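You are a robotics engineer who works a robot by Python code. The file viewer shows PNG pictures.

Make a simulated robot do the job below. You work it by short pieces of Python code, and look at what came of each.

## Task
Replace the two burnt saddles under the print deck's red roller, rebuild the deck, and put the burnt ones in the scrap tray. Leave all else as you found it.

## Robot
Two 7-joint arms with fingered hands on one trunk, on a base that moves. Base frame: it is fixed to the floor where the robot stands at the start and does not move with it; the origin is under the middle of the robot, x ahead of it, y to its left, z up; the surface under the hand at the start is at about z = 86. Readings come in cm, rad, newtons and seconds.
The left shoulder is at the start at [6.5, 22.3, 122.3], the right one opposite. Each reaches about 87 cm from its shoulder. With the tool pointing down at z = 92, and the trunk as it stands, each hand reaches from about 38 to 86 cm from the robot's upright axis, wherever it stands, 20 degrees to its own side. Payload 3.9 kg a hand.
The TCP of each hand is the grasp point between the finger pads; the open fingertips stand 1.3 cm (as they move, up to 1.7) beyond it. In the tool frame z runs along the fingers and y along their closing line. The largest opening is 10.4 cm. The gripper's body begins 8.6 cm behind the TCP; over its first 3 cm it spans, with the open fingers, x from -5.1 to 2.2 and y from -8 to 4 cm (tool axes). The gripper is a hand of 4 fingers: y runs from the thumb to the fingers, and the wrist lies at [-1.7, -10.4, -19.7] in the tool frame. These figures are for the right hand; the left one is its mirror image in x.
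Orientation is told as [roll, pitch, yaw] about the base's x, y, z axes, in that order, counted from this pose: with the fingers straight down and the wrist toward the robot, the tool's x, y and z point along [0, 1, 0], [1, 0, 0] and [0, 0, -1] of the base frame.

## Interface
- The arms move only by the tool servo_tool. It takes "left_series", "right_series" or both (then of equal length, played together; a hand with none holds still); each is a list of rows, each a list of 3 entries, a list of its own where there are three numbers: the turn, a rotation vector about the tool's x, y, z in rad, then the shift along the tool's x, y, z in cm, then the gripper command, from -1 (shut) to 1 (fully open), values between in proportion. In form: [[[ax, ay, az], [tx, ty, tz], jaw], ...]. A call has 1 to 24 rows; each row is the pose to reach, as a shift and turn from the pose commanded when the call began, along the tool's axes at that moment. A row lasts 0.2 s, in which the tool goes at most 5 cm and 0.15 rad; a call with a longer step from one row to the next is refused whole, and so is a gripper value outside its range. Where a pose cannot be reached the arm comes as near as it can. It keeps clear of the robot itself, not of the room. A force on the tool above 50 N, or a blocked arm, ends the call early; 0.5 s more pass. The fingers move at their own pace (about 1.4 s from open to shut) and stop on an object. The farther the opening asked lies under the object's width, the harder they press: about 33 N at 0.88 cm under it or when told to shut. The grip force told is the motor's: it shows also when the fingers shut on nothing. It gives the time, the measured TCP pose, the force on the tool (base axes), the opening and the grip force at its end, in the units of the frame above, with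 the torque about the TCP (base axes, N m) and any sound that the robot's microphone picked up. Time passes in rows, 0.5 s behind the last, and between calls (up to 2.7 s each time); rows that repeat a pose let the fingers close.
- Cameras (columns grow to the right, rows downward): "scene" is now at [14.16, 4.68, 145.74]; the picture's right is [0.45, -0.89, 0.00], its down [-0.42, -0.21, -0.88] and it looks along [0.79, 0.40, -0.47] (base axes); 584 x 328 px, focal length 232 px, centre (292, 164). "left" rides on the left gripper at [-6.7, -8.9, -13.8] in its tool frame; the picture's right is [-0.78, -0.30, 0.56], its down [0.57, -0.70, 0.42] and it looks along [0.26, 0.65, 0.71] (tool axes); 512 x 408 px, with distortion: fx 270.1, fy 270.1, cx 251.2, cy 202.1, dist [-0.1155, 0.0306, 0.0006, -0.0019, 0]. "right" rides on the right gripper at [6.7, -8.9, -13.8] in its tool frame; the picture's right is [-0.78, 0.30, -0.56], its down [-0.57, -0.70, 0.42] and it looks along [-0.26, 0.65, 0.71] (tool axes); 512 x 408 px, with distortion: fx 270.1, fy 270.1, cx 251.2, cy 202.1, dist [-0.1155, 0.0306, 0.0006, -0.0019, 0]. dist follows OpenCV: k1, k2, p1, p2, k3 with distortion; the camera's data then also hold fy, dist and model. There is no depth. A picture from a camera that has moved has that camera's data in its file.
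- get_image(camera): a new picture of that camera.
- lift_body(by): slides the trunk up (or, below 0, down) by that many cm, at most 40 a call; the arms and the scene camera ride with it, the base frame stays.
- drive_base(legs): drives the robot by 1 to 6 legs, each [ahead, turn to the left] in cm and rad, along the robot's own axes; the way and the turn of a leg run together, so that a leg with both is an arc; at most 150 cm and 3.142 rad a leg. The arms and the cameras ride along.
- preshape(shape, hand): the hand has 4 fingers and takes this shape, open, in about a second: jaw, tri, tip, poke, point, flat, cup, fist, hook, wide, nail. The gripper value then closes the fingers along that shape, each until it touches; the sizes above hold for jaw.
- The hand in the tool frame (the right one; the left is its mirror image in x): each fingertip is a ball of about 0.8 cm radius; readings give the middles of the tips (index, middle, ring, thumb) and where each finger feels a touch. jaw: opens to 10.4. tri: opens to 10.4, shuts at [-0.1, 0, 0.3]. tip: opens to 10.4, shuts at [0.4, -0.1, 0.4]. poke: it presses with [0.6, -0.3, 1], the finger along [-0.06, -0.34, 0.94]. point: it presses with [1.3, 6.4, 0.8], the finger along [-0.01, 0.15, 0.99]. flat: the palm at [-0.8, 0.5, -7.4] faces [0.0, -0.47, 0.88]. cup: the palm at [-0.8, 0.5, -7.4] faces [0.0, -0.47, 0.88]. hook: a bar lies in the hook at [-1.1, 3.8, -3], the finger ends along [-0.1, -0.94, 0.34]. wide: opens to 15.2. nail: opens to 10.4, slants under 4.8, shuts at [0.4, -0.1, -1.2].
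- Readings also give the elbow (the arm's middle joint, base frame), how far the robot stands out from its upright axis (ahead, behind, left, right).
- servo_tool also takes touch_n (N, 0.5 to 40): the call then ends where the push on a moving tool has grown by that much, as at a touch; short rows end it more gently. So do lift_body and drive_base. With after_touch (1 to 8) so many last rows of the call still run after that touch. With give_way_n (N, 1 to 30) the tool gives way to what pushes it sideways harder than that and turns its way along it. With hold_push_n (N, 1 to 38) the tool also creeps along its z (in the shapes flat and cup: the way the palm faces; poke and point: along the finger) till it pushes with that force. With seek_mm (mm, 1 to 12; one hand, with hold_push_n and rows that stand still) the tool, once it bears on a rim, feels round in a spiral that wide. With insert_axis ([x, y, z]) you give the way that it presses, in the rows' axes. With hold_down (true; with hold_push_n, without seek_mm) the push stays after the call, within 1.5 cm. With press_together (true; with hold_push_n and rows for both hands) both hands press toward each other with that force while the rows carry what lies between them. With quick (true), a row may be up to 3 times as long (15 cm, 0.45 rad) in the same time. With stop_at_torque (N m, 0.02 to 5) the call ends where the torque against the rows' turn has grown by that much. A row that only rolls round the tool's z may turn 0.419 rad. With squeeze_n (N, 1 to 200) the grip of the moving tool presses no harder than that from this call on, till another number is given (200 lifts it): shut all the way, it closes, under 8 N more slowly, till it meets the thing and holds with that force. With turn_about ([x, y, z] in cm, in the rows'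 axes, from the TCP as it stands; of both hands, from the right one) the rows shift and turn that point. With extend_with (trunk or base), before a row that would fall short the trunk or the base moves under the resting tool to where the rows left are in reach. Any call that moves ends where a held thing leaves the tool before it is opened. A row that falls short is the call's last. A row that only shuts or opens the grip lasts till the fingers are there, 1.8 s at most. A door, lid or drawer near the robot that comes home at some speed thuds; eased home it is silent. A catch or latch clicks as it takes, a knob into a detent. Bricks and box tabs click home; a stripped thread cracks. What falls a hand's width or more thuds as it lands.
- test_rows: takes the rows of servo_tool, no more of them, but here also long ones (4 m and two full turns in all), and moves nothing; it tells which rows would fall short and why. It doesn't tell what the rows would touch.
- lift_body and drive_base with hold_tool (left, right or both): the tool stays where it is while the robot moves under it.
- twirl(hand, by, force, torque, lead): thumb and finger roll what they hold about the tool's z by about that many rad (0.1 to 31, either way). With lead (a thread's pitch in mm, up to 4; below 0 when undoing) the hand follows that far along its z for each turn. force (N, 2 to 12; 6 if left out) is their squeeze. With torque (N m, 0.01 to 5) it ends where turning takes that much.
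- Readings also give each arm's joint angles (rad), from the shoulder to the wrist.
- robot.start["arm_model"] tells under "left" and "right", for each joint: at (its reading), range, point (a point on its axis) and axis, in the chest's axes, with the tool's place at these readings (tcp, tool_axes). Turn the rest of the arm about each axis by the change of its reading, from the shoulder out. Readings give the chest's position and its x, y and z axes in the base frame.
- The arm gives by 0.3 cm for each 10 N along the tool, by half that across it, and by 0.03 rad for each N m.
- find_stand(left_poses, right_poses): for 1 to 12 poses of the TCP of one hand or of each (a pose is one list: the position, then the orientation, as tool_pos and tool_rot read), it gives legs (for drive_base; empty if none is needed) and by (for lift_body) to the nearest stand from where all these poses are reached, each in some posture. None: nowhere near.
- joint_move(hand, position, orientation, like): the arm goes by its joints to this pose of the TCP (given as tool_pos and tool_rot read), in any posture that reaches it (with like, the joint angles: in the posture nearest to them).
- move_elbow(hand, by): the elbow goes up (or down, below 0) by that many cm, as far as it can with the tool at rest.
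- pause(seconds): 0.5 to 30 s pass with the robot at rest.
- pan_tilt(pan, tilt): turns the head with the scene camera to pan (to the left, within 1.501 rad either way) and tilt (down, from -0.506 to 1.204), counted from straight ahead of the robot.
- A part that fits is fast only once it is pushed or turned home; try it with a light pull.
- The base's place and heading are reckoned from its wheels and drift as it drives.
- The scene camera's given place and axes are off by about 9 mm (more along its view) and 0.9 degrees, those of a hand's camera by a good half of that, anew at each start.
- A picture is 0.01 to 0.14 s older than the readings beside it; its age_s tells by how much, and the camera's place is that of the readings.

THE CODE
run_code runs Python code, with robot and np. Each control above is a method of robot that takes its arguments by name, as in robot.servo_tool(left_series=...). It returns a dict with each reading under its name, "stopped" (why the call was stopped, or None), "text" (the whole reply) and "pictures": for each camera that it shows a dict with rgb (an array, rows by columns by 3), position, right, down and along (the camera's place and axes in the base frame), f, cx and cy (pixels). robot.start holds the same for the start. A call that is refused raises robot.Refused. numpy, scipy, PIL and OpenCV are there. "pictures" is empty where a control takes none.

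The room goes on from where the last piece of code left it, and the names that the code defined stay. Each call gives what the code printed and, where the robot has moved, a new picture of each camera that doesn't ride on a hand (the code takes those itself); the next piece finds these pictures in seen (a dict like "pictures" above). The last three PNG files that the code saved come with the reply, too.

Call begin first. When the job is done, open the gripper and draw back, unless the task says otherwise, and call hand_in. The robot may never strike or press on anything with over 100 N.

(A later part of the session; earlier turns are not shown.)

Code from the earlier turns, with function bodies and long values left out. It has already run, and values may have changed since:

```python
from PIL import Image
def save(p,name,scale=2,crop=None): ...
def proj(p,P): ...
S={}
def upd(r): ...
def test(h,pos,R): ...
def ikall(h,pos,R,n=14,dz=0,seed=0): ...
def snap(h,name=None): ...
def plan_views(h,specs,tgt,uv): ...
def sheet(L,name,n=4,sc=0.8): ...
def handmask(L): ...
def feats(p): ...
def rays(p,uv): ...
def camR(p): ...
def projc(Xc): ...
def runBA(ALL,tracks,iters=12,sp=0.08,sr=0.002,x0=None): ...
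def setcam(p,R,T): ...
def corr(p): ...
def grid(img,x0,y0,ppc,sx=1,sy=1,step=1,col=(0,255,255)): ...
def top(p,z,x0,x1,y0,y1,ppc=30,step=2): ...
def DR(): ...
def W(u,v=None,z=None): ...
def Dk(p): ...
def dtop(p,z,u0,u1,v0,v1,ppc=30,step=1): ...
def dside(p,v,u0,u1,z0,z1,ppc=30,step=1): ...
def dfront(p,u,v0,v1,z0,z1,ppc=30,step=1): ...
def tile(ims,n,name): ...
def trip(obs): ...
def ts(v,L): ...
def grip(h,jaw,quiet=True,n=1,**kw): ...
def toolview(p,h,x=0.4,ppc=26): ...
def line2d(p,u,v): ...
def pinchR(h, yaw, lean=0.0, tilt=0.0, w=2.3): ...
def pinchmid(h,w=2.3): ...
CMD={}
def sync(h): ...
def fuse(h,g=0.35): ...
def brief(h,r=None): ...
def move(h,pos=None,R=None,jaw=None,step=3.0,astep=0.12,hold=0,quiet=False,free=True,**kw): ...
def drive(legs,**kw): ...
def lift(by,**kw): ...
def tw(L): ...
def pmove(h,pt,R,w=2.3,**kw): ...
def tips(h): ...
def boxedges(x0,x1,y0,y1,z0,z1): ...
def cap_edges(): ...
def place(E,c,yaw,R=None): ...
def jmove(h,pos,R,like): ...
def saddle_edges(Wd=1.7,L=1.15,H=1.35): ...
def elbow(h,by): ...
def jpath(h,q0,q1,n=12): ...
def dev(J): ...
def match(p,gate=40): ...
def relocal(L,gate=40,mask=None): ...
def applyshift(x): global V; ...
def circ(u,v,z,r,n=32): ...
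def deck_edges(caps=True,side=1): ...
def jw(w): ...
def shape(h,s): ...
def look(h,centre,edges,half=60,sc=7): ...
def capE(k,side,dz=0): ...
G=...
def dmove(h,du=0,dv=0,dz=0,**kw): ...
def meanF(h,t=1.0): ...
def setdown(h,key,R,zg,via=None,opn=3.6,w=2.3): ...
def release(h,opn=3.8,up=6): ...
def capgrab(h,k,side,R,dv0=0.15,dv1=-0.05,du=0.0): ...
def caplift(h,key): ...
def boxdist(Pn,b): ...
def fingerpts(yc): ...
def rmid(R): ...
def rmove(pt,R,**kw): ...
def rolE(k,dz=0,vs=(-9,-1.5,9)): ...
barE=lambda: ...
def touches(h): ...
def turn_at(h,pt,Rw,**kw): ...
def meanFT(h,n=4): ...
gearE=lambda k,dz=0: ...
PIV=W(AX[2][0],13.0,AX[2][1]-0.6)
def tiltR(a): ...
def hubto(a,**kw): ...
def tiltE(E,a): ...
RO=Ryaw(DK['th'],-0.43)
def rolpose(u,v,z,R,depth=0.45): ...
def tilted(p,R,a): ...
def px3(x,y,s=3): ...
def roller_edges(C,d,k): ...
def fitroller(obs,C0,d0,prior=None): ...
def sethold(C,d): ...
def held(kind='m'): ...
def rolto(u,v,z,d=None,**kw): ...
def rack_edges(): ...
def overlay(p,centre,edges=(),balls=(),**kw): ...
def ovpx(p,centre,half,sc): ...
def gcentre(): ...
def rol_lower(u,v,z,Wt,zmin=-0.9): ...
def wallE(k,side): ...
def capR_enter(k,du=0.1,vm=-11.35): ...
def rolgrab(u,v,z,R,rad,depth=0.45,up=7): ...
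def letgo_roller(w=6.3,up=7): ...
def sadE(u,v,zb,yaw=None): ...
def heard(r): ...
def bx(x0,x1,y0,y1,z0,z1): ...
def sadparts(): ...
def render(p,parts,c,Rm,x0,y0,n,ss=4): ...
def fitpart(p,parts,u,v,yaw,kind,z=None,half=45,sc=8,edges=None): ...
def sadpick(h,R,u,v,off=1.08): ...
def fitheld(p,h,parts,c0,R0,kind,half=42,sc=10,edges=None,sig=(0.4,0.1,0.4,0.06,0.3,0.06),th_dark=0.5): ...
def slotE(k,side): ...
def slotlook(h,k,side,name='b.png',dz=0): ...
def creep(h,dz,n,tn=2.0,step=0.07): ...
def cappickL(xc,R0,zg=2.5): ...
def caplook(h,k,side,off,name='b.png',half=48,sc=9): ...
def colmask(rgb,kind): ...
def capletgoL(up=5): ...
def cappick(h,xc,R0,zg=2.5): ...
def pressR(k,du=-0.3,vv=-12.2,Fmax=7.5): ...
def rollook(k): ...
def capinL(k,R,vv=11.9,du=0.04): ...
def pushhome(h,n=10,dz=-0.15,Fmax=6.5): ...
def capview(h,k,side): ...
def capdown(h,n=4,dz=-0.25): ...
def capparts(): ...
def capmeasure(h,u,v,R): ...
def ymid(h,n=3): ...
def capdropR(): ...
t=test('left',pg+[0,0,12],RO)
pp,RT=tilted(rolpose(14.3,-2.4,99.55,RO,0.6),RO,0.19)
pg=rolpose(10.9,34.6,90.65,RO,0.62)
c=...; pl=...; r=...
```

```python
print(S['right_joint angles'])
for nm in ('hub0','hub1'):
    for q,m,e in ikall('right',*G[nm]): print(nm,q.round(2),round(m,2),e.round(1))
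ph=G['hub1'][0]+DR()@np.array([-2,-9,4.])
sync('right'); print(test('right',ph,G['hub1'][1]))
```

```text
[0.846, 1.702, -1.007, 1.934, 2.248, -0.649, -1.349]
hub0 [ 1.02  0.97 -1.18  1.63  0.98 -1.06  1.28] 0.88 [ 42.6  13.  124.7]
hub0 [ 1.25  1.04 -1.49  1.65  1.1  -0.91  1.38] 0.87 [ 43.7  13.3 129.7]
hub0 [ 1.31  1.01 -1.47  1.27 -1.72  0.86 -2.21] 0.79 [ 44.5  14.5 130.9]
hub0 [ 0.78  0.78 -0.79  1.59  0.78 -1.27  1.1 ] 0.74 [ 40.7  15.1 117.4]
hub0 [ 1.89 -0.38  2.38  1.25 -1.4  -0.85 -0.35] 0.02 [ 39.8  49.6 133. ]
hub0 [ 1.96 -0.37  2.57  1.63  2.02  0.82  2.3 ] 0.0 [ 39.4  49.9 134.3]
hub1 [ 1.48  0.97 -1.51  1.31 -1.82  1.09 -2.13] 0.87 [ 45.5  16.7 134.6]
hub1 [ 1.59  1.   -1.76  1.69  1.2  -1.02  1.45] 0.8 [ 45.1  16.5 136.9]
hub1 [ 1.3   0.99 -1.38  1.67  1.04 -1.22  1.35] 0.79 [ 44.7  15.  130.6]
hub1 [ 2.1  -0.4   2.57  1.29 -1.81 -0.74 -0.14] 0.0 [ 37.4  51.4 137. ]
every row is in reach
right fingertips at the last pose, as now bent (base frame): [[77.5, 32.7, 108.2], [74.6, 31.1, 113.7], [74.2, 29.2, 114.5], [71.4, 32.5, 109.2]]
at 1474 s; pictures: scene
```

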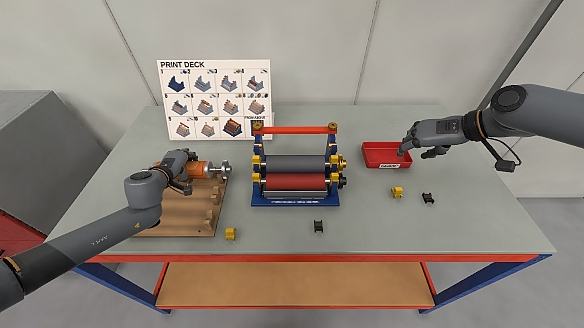

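```python
r=rolto(10,37,100,step=1.0,touch_n=6)
move('right',ph,G['hub1'][1],step=2.5,jaw=jw(3.4)); print(S['right_joint angles'],S['right_elbow'])
r=rolto(8,34,107.5,step=1.5)
C,d0=held('c'); print(test('left',CMD['left'][0]+W(9,0,107.5)-C,CMD['left'][1]))
```

```text
roller [  9.93  37.22 100.04] [-0.01  1.    0.  ] F [  0.51  -0.77 -14.7 ] T [-0.02 -0.06  0.03] w 4.35 gf 32.5  []
R deck [ 12.21 -24.07 108.81] F [1.24 1.05 0.1 ] T [-0.03 -0.02  0.01] w 3.3 gf 0.0 stop None
[1.117, 1.218, -1.124, 1.805, 1.073, -1.269, 1.155] [39.85, 8.71, 130.43]
roller [  7.91  34.05 107.48] [-0.01  1.    0.01] F [ -0.24  -0.27 -15.2 ] T [-0.04 -0.03 -0.02] w 4.27 gf 33.0  []
every row is in reach
left fingertips at the last pose, as now bent (base frame): [[71.8, 52.8, 108.3], [71.6, 54.9, 108.3], [71.3, 57.0, 108.6], [65.6, 53.0, 105.6]]
at 1483 s; pictures: scene
```

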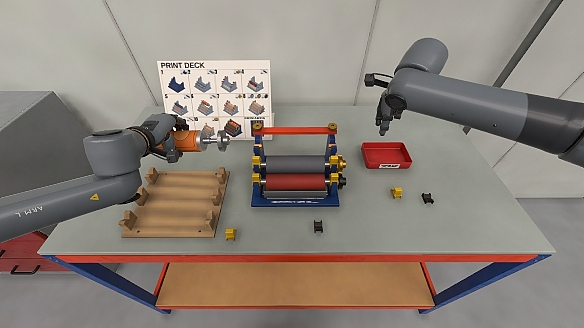

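```python
A0=0.19
dT=tiltR(A0)@DR()[:,1]; CT=Dk(PIV+tiltR(A0)@(W(14.3,0,99.55)-PIV)); print(CT,dT@DR())
r=rolto(9,0,107.5,step=1.8)
r=rolto(13.6,CT[1],106.3,d=dT,step=0.8,astep=0.04,touch_n=6,hold=2)
pl=corr(snap('left')); pr=corr(snap('right')); C,d=held()
cl=C-11.5*d; cr=C-8*d
a=overlay(pl,cl,roller_edges(C,d,2),half=100,sc=5); pxl=ovpx(pl,cl,100,5)
Image.fromarray(a).save('l.png')
prr=pr
b=overlay(pr,cr,roller_edges(C,d,2),half=160,sc=3); pxr=ovpx(pr,cr,160,3)
Image.fromarray(b).save('r.png'); print(Dk(gcentre()),touches('left'))
sc_=robot.get_image(camera='scene')['pictures']['scene']; save(sc_,'s.png',5,crop=(220,70,420,200))
```

```text
[ 14.3    0.35 101.99] [-0.    0.98 -0.19]
roller [  8.81   0.07 107.46] [-0.01  1.    0.01] F [  0.96   0.38 -14.9 ] T [-0.02 -0.02 -0.04] w 4.27 gf 32.9  []
roller [ 13.61   0.38 106.18] [-0.01  0.98 -0.19] F [  0.6   -0.08 -15.  ] T [-0.08  0.01 -0.02] w 4.25 gf 32.5  []
[ 13.75  -2.11 106.17] [[16.49, -2.92, 107.39], [16.37, -0.83, 107.04], [16.29, 1.25, 106.94], [11.07, -2.34, 105.12]]
at 1492 s; pictures: scene, l.png, r.png, s.png
```

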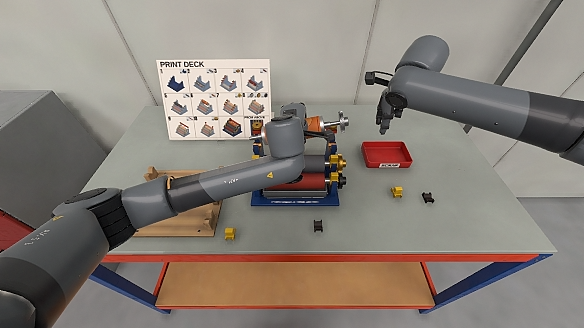

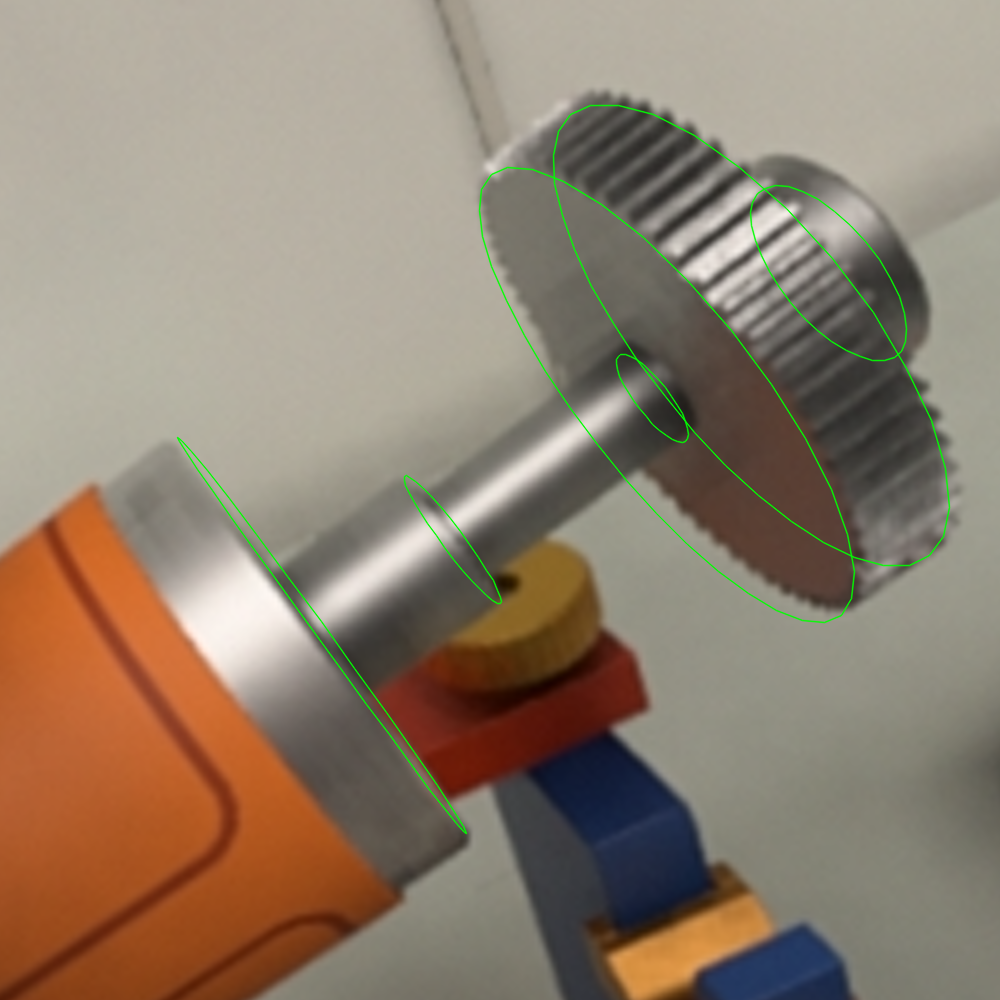

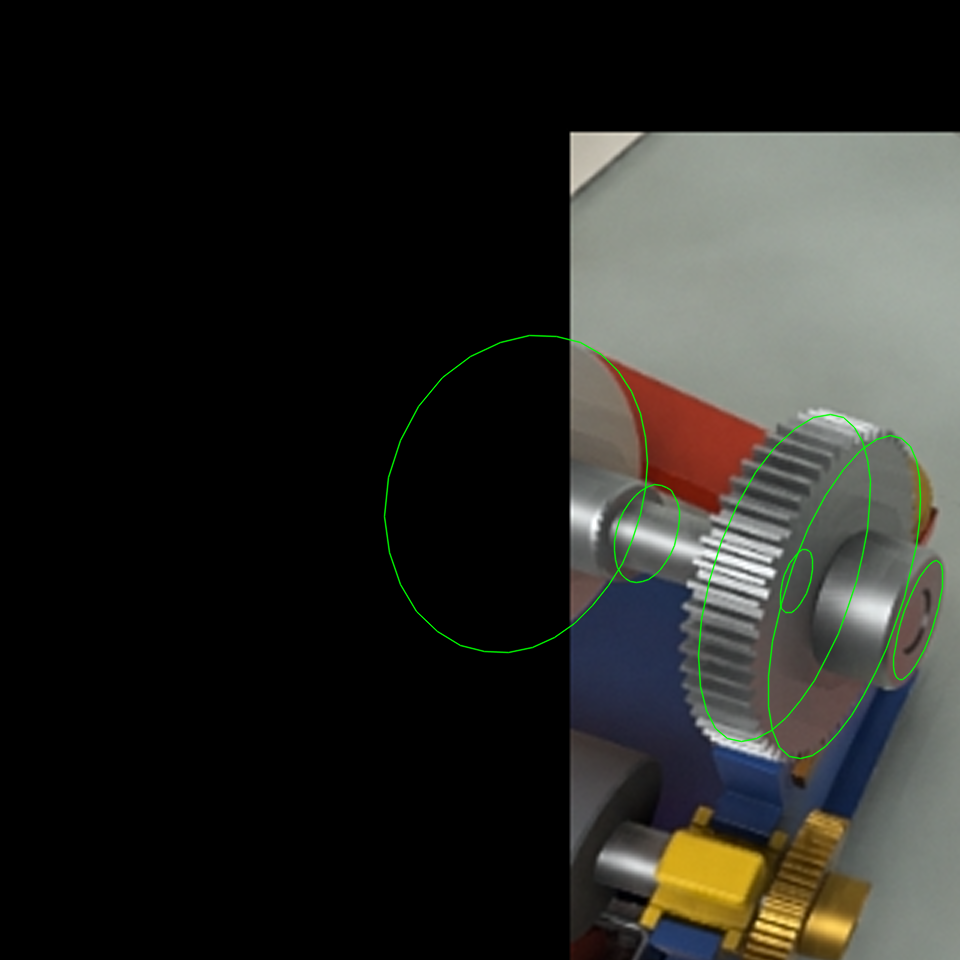

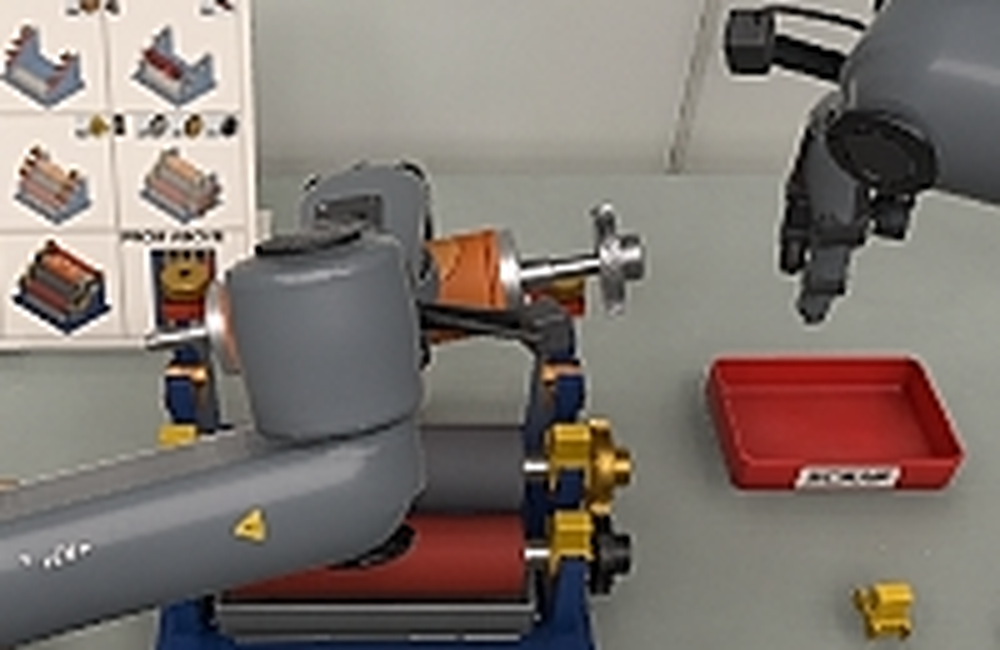

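```python
off=proj(pr,W(9.66,-12,99.23))[0]-pxr(722,868); print('grey cap top residual px',off)
obs=[(pl,-10.8,pxl(452,538)),(pl,-13.45,pxl(660,390)),(pr,-15.7,pxr(915,622)),(pr,-10.8,pxr(638,530)),(pr,-13.45,pxr(772,577))]
prior=C-2.4*d
C2,d2=fitroller(obs,C,d,prior=prior); print('model',Dk(C),d@DR())
```

```text
grey cap top residual px [-6.44 -0.21]
centre [ 13.65   0.4  106.06] dir [ 0.01  0.98 -0.21] res [-1.13 -0.65 -2.16 -0.57 -2.26  0.13 -0.87  1.29  4.1   1.72  0.01  0.05  0.24]
model [ 13.6    0.37 106.18] [-0.01  0.98 -0.19]
at 1492 s; pictures: none, as the robot has not moved
```

```python
sethold(C2,d2)
r=rolto(14.25,CT[1],CT[2]+2.2,d=dT,step=0.5,touch_n=4)
if not r['stopped']: r=rolto(14.3,CT[1],CT[2]+0.9,d=dT,step=0.25,touch_n=3.5,hold=1)
print(touches('left'),Dk(tips('left')))
sc_=robot.get_image(camera='scene')['pictures']['scene']; save(sc_,'s.png',7,crop=(230,100,370,190))
pl=corr(snap('left')); C,d=held(); cl=C-11.5*d
Image.fromarray(overlay(pl,cl,roller_edges(C,d,2)+sadE(14.3,-12,98.15),half=125,sc=4)).save('l.png')
```

```text
roller [ 14.17   0.28 104.27] [ 0.01  0.98 -0.19] F [ -0.6    0.08 -13.4 ] T [-0.01 -0.02 -0.01] w 4.25 gf 33.1  []
roller [ 14.19   0.22 103.06] [ 0.01  0.98 -0.19] F [ -0.77   0.3  -14.2 ] T [-0.02 -0.05  0.  ] w 4.23 gf 32.8  []
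[[17.08, -3.07, 104.4], [16.92, -1.04, 103.97], [16.81, 1.18, 103.91], [11.59, -2.62, 102.0]] [[ 17.35  -3.12 104.37]
 [ 17.37  -0.97 104.08]
 [ 17.35   1.08 104.16]
 [ 11.24  -2.72 101.63]]
at 1496 s; pictures: scene, s.png, l.png
```

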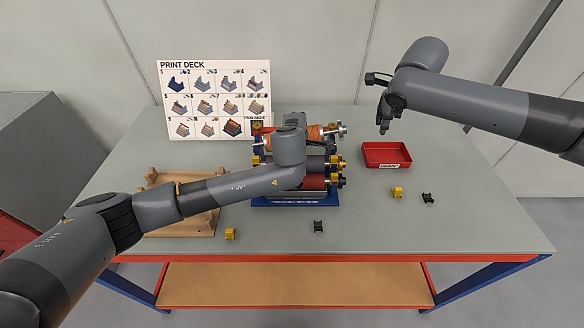

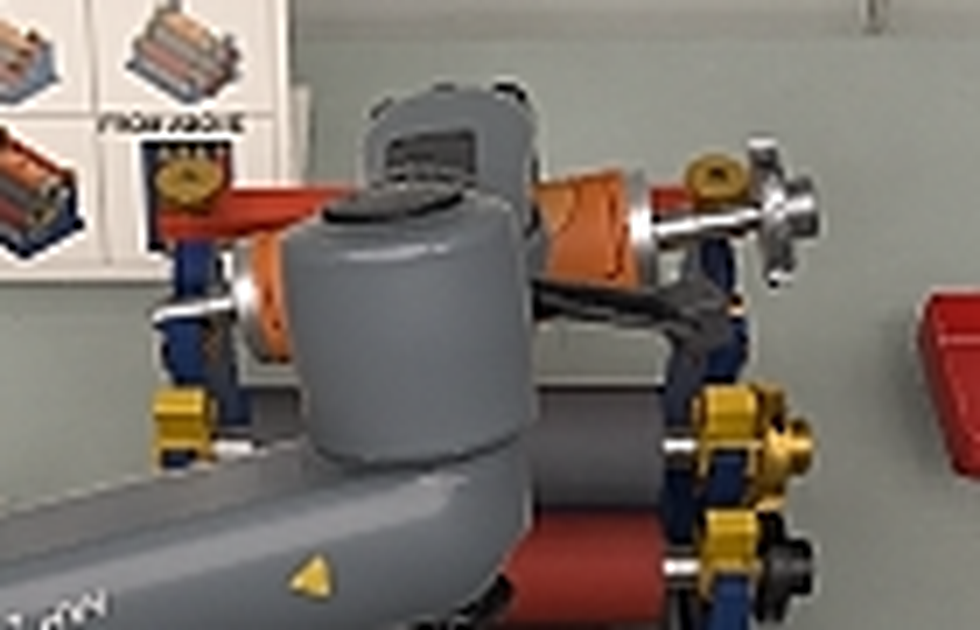

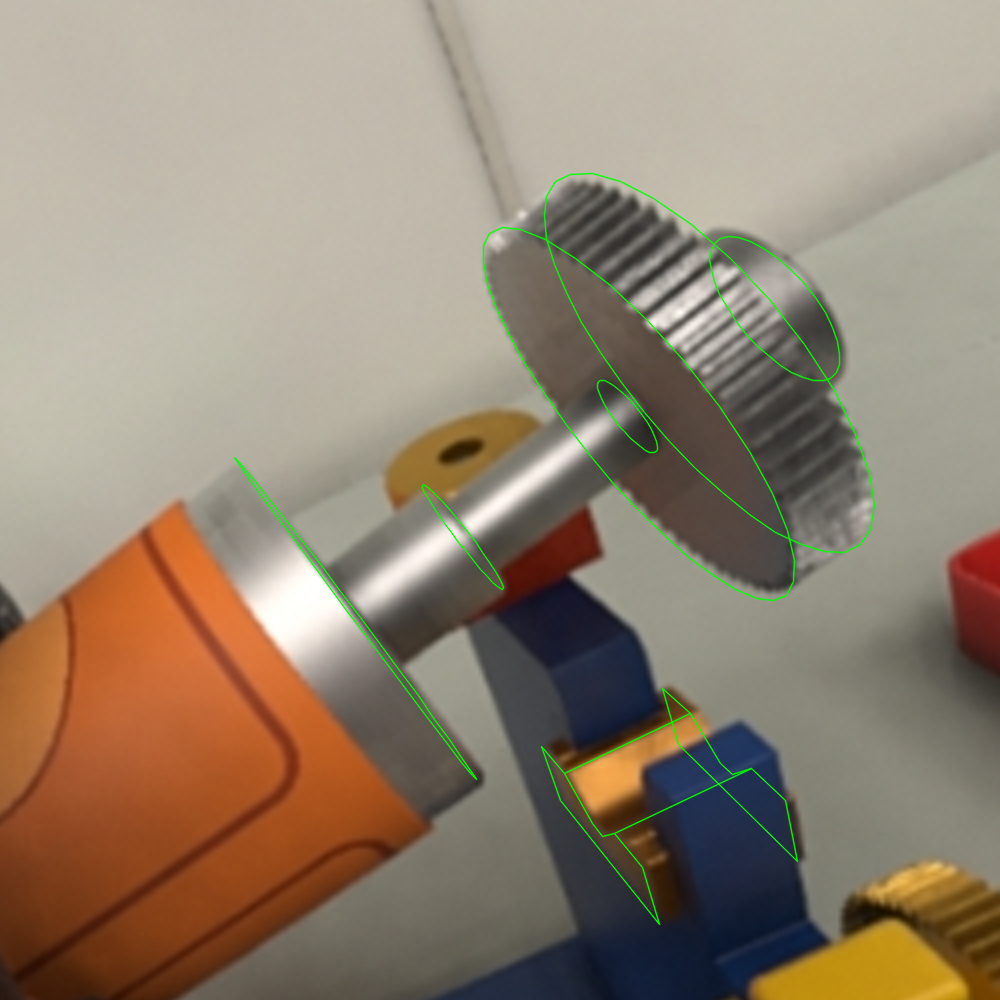

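```python
F0,T0=meanFT('left',2); print(F0,T0)
for i in range(9):
    r=dmove('left',dz=-0.15,step=0.08,free=False,quiet=True,touch_n=4)
    F,T=meanFT('left',1); print(Dk(held('c')[0]),F,T,(r['stopped'] or '')[:10])
    if r['stopped'] or T[0]-T0[0]>9 or F[2]-F0[2]>2: break
print(touches('left'))
sc_=robot.get_image(camera='scene')['pictures']['scene']; save(sc_,'s.png',7,crop=(230,100,370,190))
pl=corr(snap('left')); C,d=held(); cl=C-11.5*d; print(Dk(C),d@DR())
Image.fromarray(overlay(pl,cl,roller_edges(C,d,2)+sadE(14.3,-12,98.15),half=125,sc=4)).save('l.png')
```

```text
[  0.05   0.09 -14.78] [-4.6 -4.5  0.5]
[ 14.3    0.35 102.74] [  0.    -0.28 -14.71] [-3.4 -2.6  3. ] 
[ 14.3    0.35 102.59] [ -0.02  -0.45 -14.28] [-4.3 -2.5  0. ] 
[ 14.3    0.35 102.44] [  0.38  -0.24 -14.62] [-1.   0.1  0. ] 
[ 14.3    0.35 102.29] [  0.19  -0.07 -14.41] [-1.6 -4.8 -5. ] 
[ 14.3    0.35 102.14] [  0.88   0.32 -14.17] [  5.7  -2.7 -10. ] 
[[17.07, -3.19, 103.52], [17.11, -1.07, 103.16], [17.04, 1.05, 103.03], [11.77, -2.56, 101.05]]
[ 14.28   0.14 102.21] [ 0.    0.98 -0.19]
at 1505 s; pictures: scene, s.png, l.png
```

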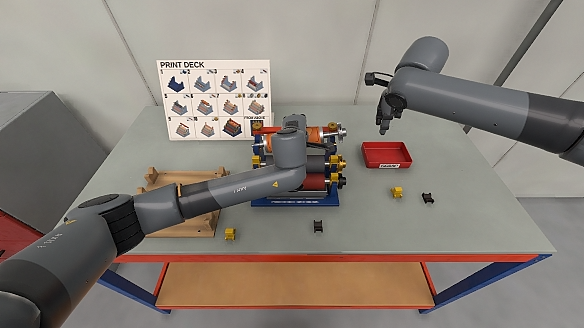

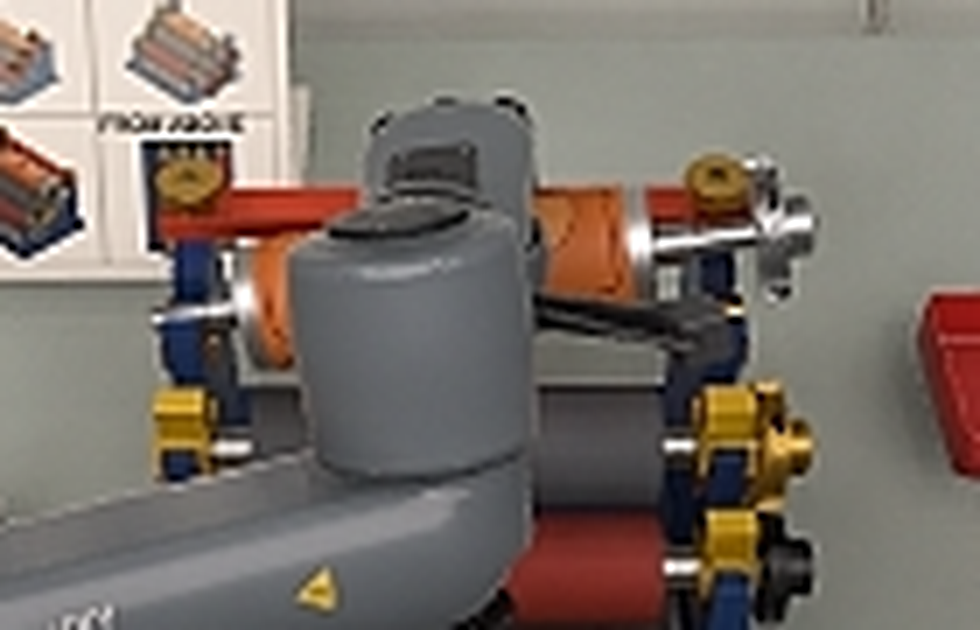

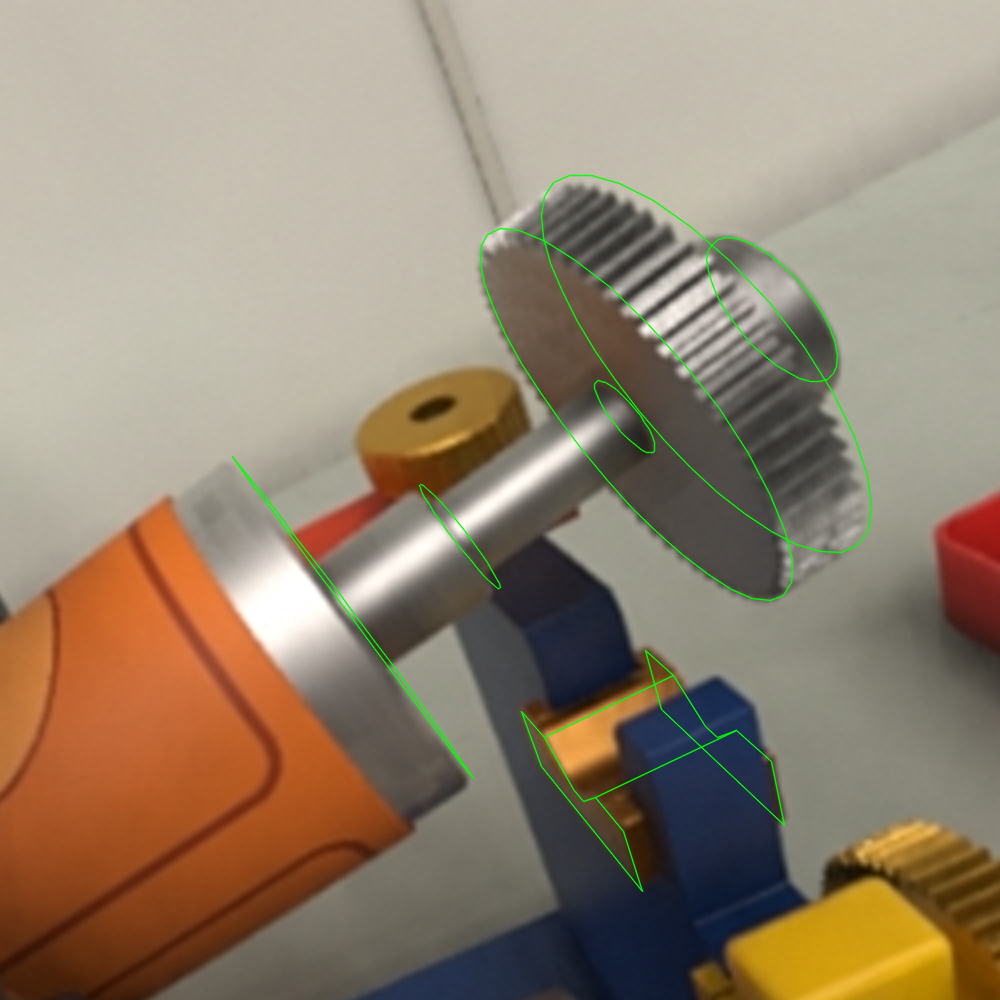

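```python
dmove('left',du=0.1,dz=-0.1,step=0.08,free=False,quiet=True); print(meanFT('left',2))
C,d=held(); Cc,dc=held('c'); print(Dk(C),Dk(Cc))
p1,R1h=G['hub1']
move('right',p1-dT*4+[0,0,1.0],R1h,step=1.5,touch_n=4,quiet=True)
r=move('right',p1-dT*1.0+[0,0,0.1],R1h,step=0.5,touch_n=3,hold=2)
pr=corr(snap('right')); C,d=held(); cr=C-15*d
a=overlay(pr,cr,roller_edges(C,d,2),tips('right')[[0,3]],half=70,sc=6); b=overlay(pr,cr,[],half=70,sc=6); pxr=ovpx(pr,cr,70,6)
tile([a,b],2,'r.png'); print(Dk(tips('right'))[[0,3]],Dk(C-15.25*d),S['right_joint angles'])
```

```text
(array([  0.4 ,   0.05, -13.76]), array([ 5.6, -3.7, -7.5]))
[ 14.21   0.55 102.17] [ 14.4    0.35 102.04]
R deck [ 14.33 -15.69 105.06] F [1.55 0.31 0.  ] T [ 0.01 -0.    0.01] w 3.3 gf 0.0 stop None right_mean force: [-0.35, 0.01, 0.17]
[[ 16.75 -15.87 104.45]
 [ 11.69 -15.45 105.57]] [ 14.27 -14.74 104.81] [1.18, 0.972, -1.223, 1.672, 0.977, -1.295, 1.285]
at 1514 s; pictures: scene, r.png
```

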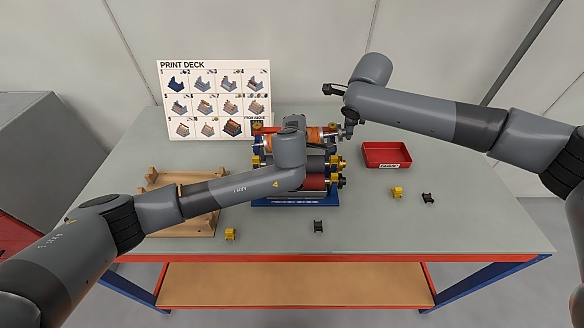

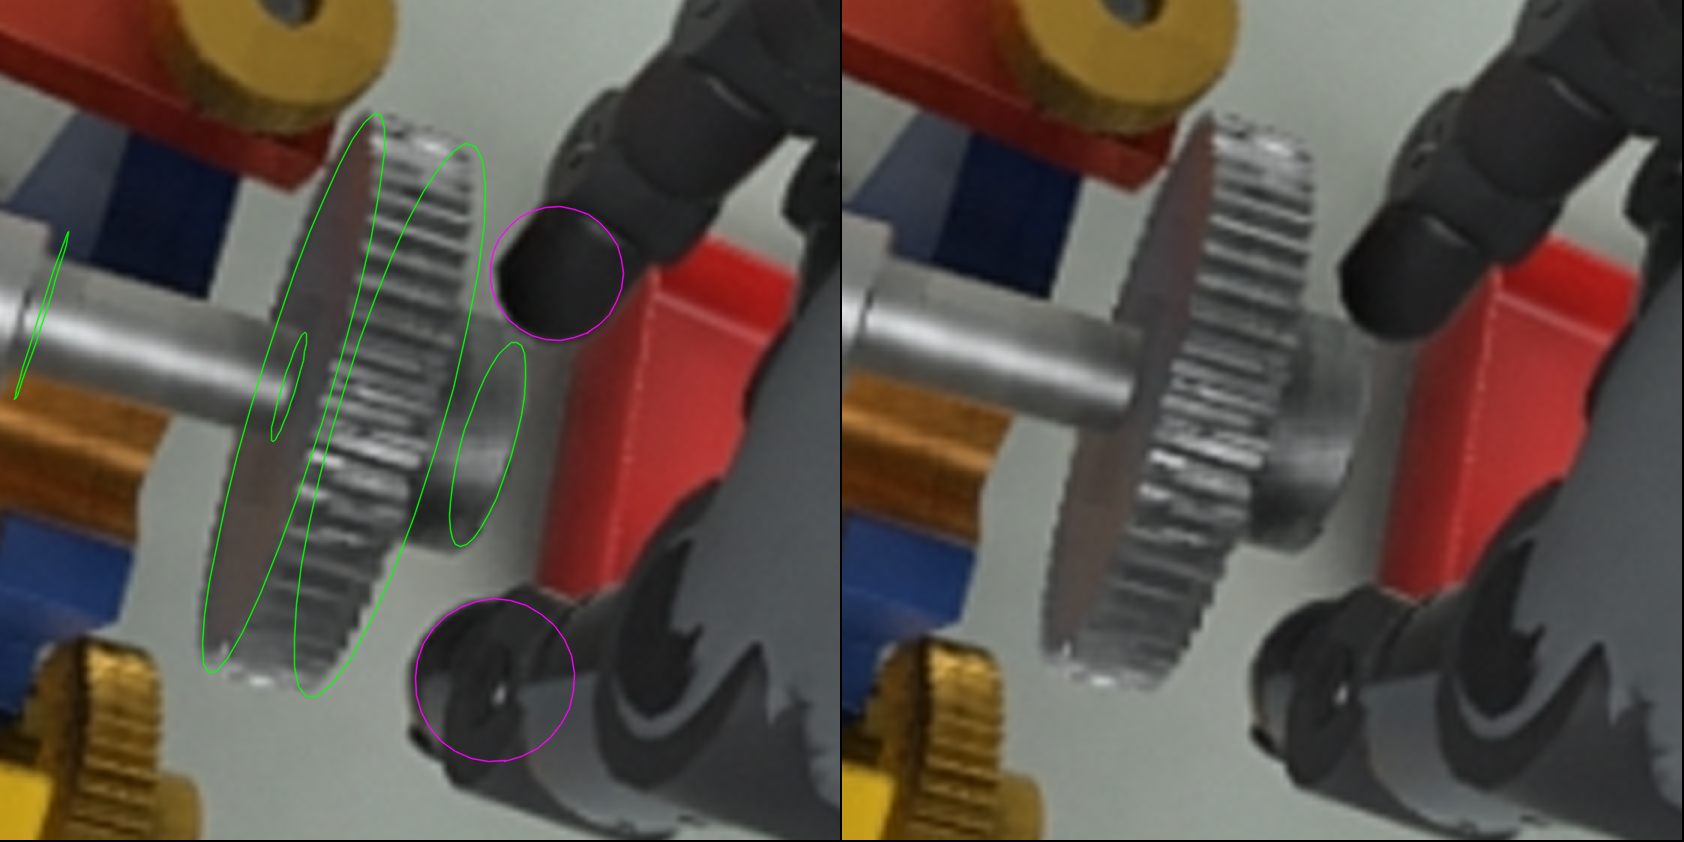

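```python
r=pmove('right',W(14.35,-14.72,104.58),R1h,step=0.1,touch_n=2.5,hold=2); print(Dk(tips('right'))[[0,3]],touches('right'))
if r['stopped']: move('right',CMD['right'][0]-dT*0.08,step=0.1,quiet=True,free=False)
grip('right',jw(2.7),n=4); print(Dk(tips('right'))[[0,3]],touches('right'))
grip('right',-1,squeeze_n=25,n=7); brief('right'); print(Dk(tips('right'))[[0,3]],touches('right'))
print('R',meanFT('right',2),'L',meanFT('left',1))
pr=corr(snap('right')); C,d=held(); cr=C-15*d
a=overlay(pr,cr,roller_edges(C,d,2),tips('right')[[0,3]],half=70,sc=6); b=overlay(pr,cr,[],half=70,sc=6)
tile([a,b],2,'r.png')
```

```text
R deck [ 14.21 -14.71 104.76] F [-1.43 -1.73  0.9 ] T [0.02 0.02 0.06] w 3.28 gf 0.1 stop stopped in row 13 (right hand): the force on the tool changed by as much as was asked; the commanded pose now lies on the row's line, as far along as the tool got stopped in row 13 (right hand): the force on the tool changed by as much as was asked; the commanded pose now lies on the row's line, as far along as the tool got right_mean force: [0.35, -1.71, 0.87] right_touch: [-, -, -, [0.75, -2.8, 0.27]]
[[ 16.63 -14.86 104.16]
 [ 11.57 -14.47 105.26]] [None, None, None, [11.61, -13.73, 105.25]]
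[[ 16.1  -14.93 104.4 ]
 [ 12.11 -14.78 105.14]] [[15.42, -14.89, 104.46], None, None, [12.79, -14.65, 105.01]]
R deck [ 14.3  -14.79 104.57] F [0.6  1.54 0.5 ] T [-0.02 -0.01 -0.13] w 2.03 gf 24.7 stop None right_mean force: [0.58, 1.11, 0.11] right_touch: [[0.71, 1.21, 0.39], -, -, [0.02, -1.25, 0.23]]
[[ 15.94 -14.89 104.26]
 [ 12.47 -14.83 105.  ]] [[15.52, -14.83, 104.34], None, None, [13.01, -14.89, 104.87]]
R (array([ 1.  ,  1.49, -0.1 ]), array([ -4.1,  -0.5, -12. ])) L (array([  0.06,  -1.31, -13.23]), array([  9. ,  -8.2, -23. ]))
at 1524 s; pictures: scene, r.png
```

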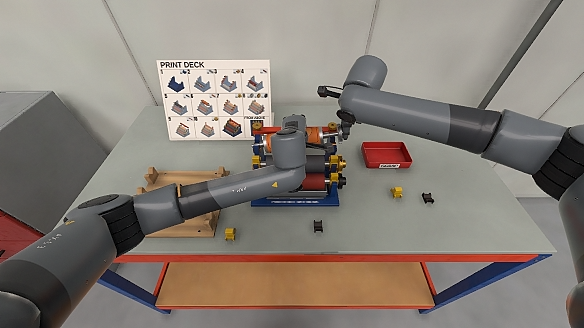

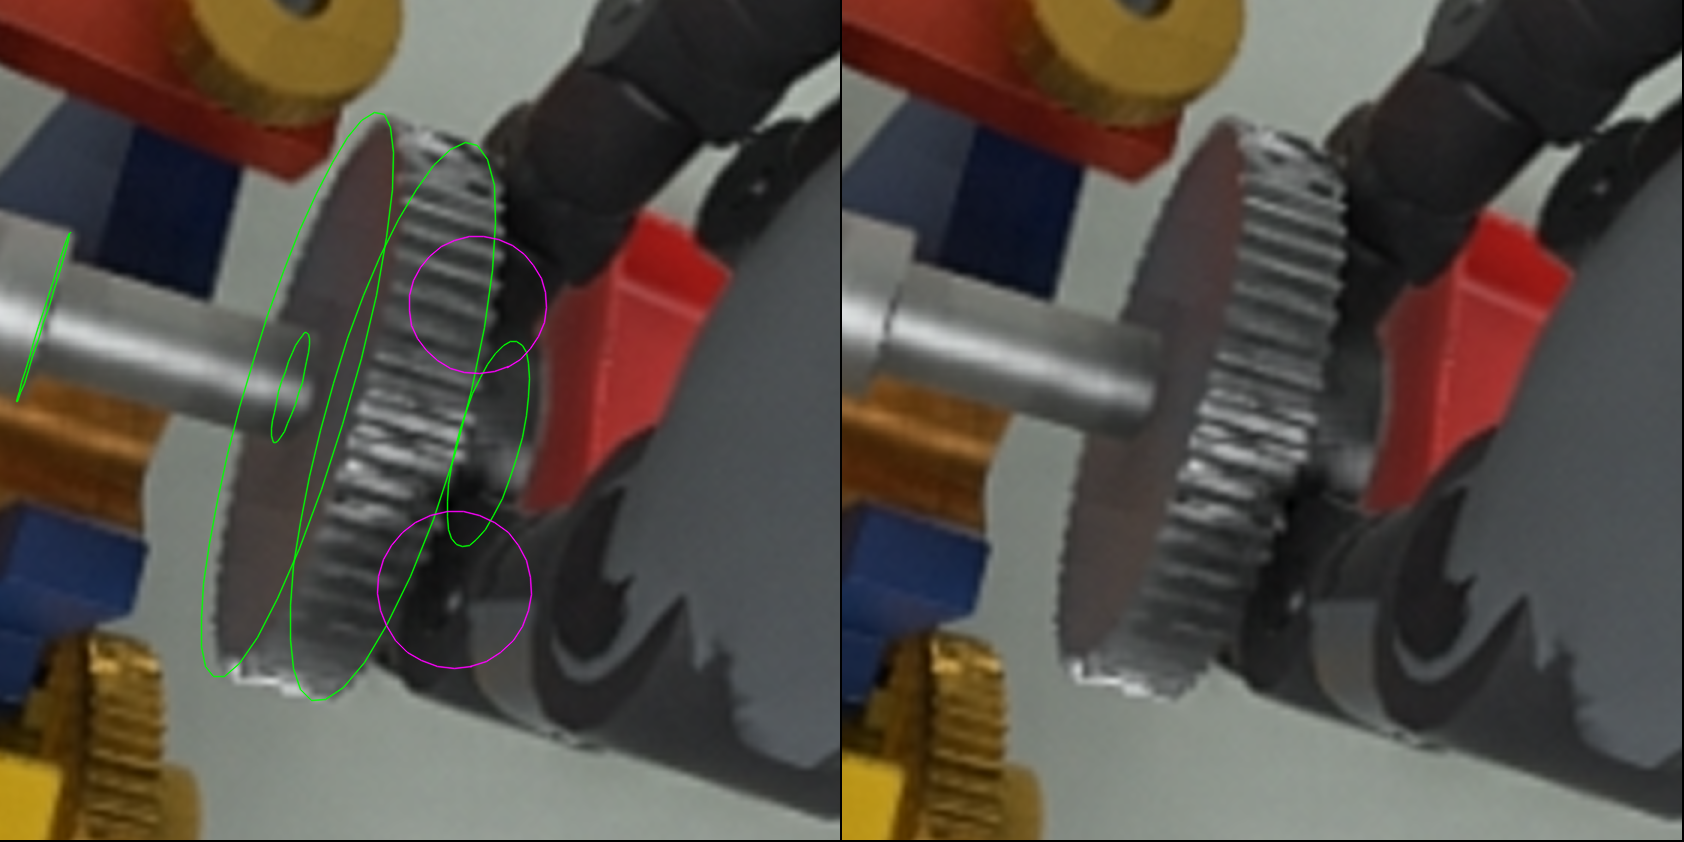

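```python
for i in range(6):
    dmove('left',dz=-0.13,step=0.08,free=False,quiet=True)
    if i<3: dmove('right',dz=0.06,step=0.08,free=False,quiet=True)
    r=upd(robot.pause(seconds=0.8)); FL=np.array(r['left_mean force'])@DR(); FR=np.array(r['right_mean force'])@DR()
    print('L',FL.round(1),(np.array(r['left_wrist_torque'])@DR()*100).round(0),'R',FR.round(1),S['right_grip_width'],S['right_grip_force'],heard(r))
    if FL[2]>-2.5: break
print(touches('left'),touches('right'))
```

```text
L [ 1.4 -0.3 -9. ] [  9.  -9. -20.] R [ 0.4  0.7 -0.5] 1.93 24.7 []
L [ 2.  -1.2 -7.4] [ 10.   2. -20.] R [-0.1  2.2 -2.1] 1.89 24.8 []
L [ 2.6 -1.8 -5.4] [  9.  -3. -27.] R [-0.1  2.7 -3. ] 1.92 25.6 []
L [ 1.1 -2.6 -4.2] [ 10.  -5. -30.] R [ 0.7  3.  -3.7] 1.92 25.0 []
L [ 0.6 -2.6 -1.9] [  9.  -5. -27.] R [ 0.6  3.  -4.6] 1.92 25.2 []
[[17.17, -3.02, 103.17], [17.0, -0.99, 102.85], [17.03, 1.35, 102.76], [11.75, -2.38, 100.83]] [[15.34, -14.85, 104.41], None, None, [12.88, -14.78, 104.95]]
at 1535 s; pictures: scene
```

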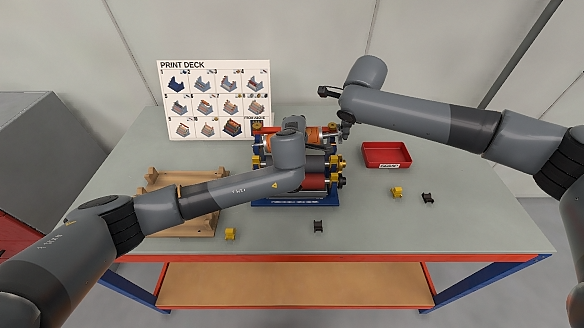

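```python
dmove('left',dv=-0.05,dz=0.1,step=0.08,free=False,quiet=True)
r=grip('left',jw(6.3),n=4); print(touches('left'),heard(r),np.array(r['right_mean force'])@DR(),S['right_grip_width'],S['right_grip_force'])
sync('left'); Rl=CMD['left'][1]
r=move('left',CMD['left'][0]-Rl[:,2]*3.5,step=0.4,touch_n=4)
if not r['stopped']:
    r=move('left',CMD['left'][0]-Rl[:,2]*3+DR()@np.array([-3,6,1.]),step=1.5,touch_n=4)
print(meanFT('right',1),touches('right'))
pl=corr(snap('left')); pr=corr(snap('right')); C=W(*CT); cl=C-2*dT; cr=C-13*dT
Image.fromarray(overlay(pl,cl,roller_edges(C,dT,2)+sadE(14.3,12,98.15)+sadE(14.3,-12,98.15),half=200,sc=2.5)).save('l.png')
a=overlay(pr,cr,roller_edges(C,dT,2)+sadE(14.3,-12,98.15),tips('right')[[0,3]],half=100,sc=4); Image.fromarray(a).save('r.png')
```

```text
None [] [ 0.29  2.19 -5.85] 1.88 25.0
L deck [ 13.14  -2.17 104.86] F [ 0.3  -0.04 -1.1 ] T [ 0.01 -0.   -0.01] w 6.39 gf 0.0 stop None
L deck [  8.82   4.13 108.56] F [-0.36  0.35  0.5 ] T [ 0.01 -0.    0.01] w 6.39 gf 0.1 stop None
(array([ 0.59,  1.06, -6.27]), array([-5.3, -2.3, -6. ])) [[15.39, -14.77, 104.37], None, None, [12.79, -14.74, 104.86]]
Traceback (most recent call last):
  File "code204", line 9, in <module>
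    Image.fromarray(overlay(pl,cl,roller_edges(C,dT,2)+sadE(14.3,12,98.15)+sadE(14.3,-12,98.15),half=200,sc=2.5)).save('l.png')
                    ~~~~~~~^^^^^^^^^^^^^^^^^^^^^^^^^^^^^^^^^^^^^^^^^^^^^^^^^^^^^^^^^^^^^^^^^^^^^^^^^^^^^^^^^^^^^
  File "code96", line 6, in overlay
    return _ov(p,centre,[(a,b) for a,b in edges if ok(a) and ok(b)],balls,**kw)
  File "code38", line 23, in overlay
    img=cv2.warpAffine(p['rgb'],M,(2*half*sc,2*half*sc),flags=cv2.INTER_CUBIC)
cv2.error: OpenCV(4.12.0) :-1: error: (-5:Bad argument) in function 'warpAffine'
> Overload resolution failed:
>  - Can't parse 'dsize'. Sequence item with index 0 has a wrong type
>  - Can't parse 'dsize'. Sequence item with index 0 has a wrong type
at 1546 s; pictures: scene
```

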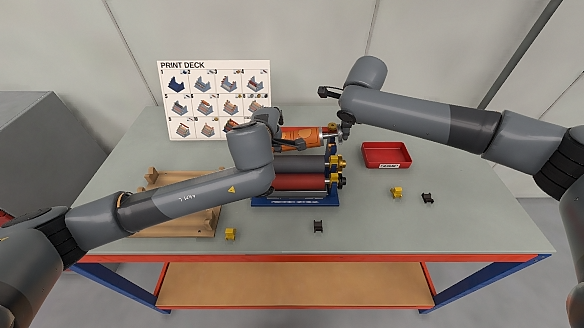

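```python
pc,Rc=CMD['right']; a0=0.187
G['hub0old']=G['hub0']
G['hub0']=(PIV+tiltR(-a0)@(pc-PIV),tiltR(-a0)@Rc)
print(Dk(G['hub0'][0]+G['hub0'][1]@pinchmid('right',2.3)))
for a in (0.15,0.115,0.08,0.045):
    r=hubto(a,step=0.2,touch_n=5,quiet=True); F,T=meanFT('right',1); print(a,F,T,S['right_grip_width'],S['right_grip_force'],r['stopped'],heard(r))
    if r['stopped']: break
def orlook(a):
    pl=corr(snap('left')); pr=corr(snap('right')); d=tiltR(a)@DR()[:,1]; C=PIV+tiltR(a)@(W(14.3,0,99.55)-PIV); c=C-12*d
    A=overlay(pl,c,roller_edges(C,d,2)+sadE(14.3,-12,98.15),half=60,sc=7); B=overlay(pr,c,roller_edges(C,d,2)+sadE(14.3,-12,98.15),half=84,sc=5)
    tile([A,overlay(pl,c,[],half=60,sc=7)],2,'l.png'); tile([B,overlay(pr,c,[],half=84,sc=5)],2,'r.png')
orlook(a); print(touches('right'))
```

```text
[ 14.21 -15.42  99.69]
0.15 [ 0.07  0.99 -2.31] [-6.6 -4.2 -7. ] 1.92 24.9 None []
0.115 [ 0.13  0.81 -2.18] [-3.   0.4 -7. ] 1.92 25.2 None []
0.08 [ 0.05  1.1  -2.29] [-6.8  1.9 -9. ] 1.92 24.9 None []
0.045 [ 0.31  2.27 -1.96] [-7.2 -1.1 -7. ] 1.92 24.7 None []
[[15.35, -15.44, 100.54], None, None, [12.82, -15.52, 100.89]]
at 1556 s; pictures: scene, l.png, r.png
```

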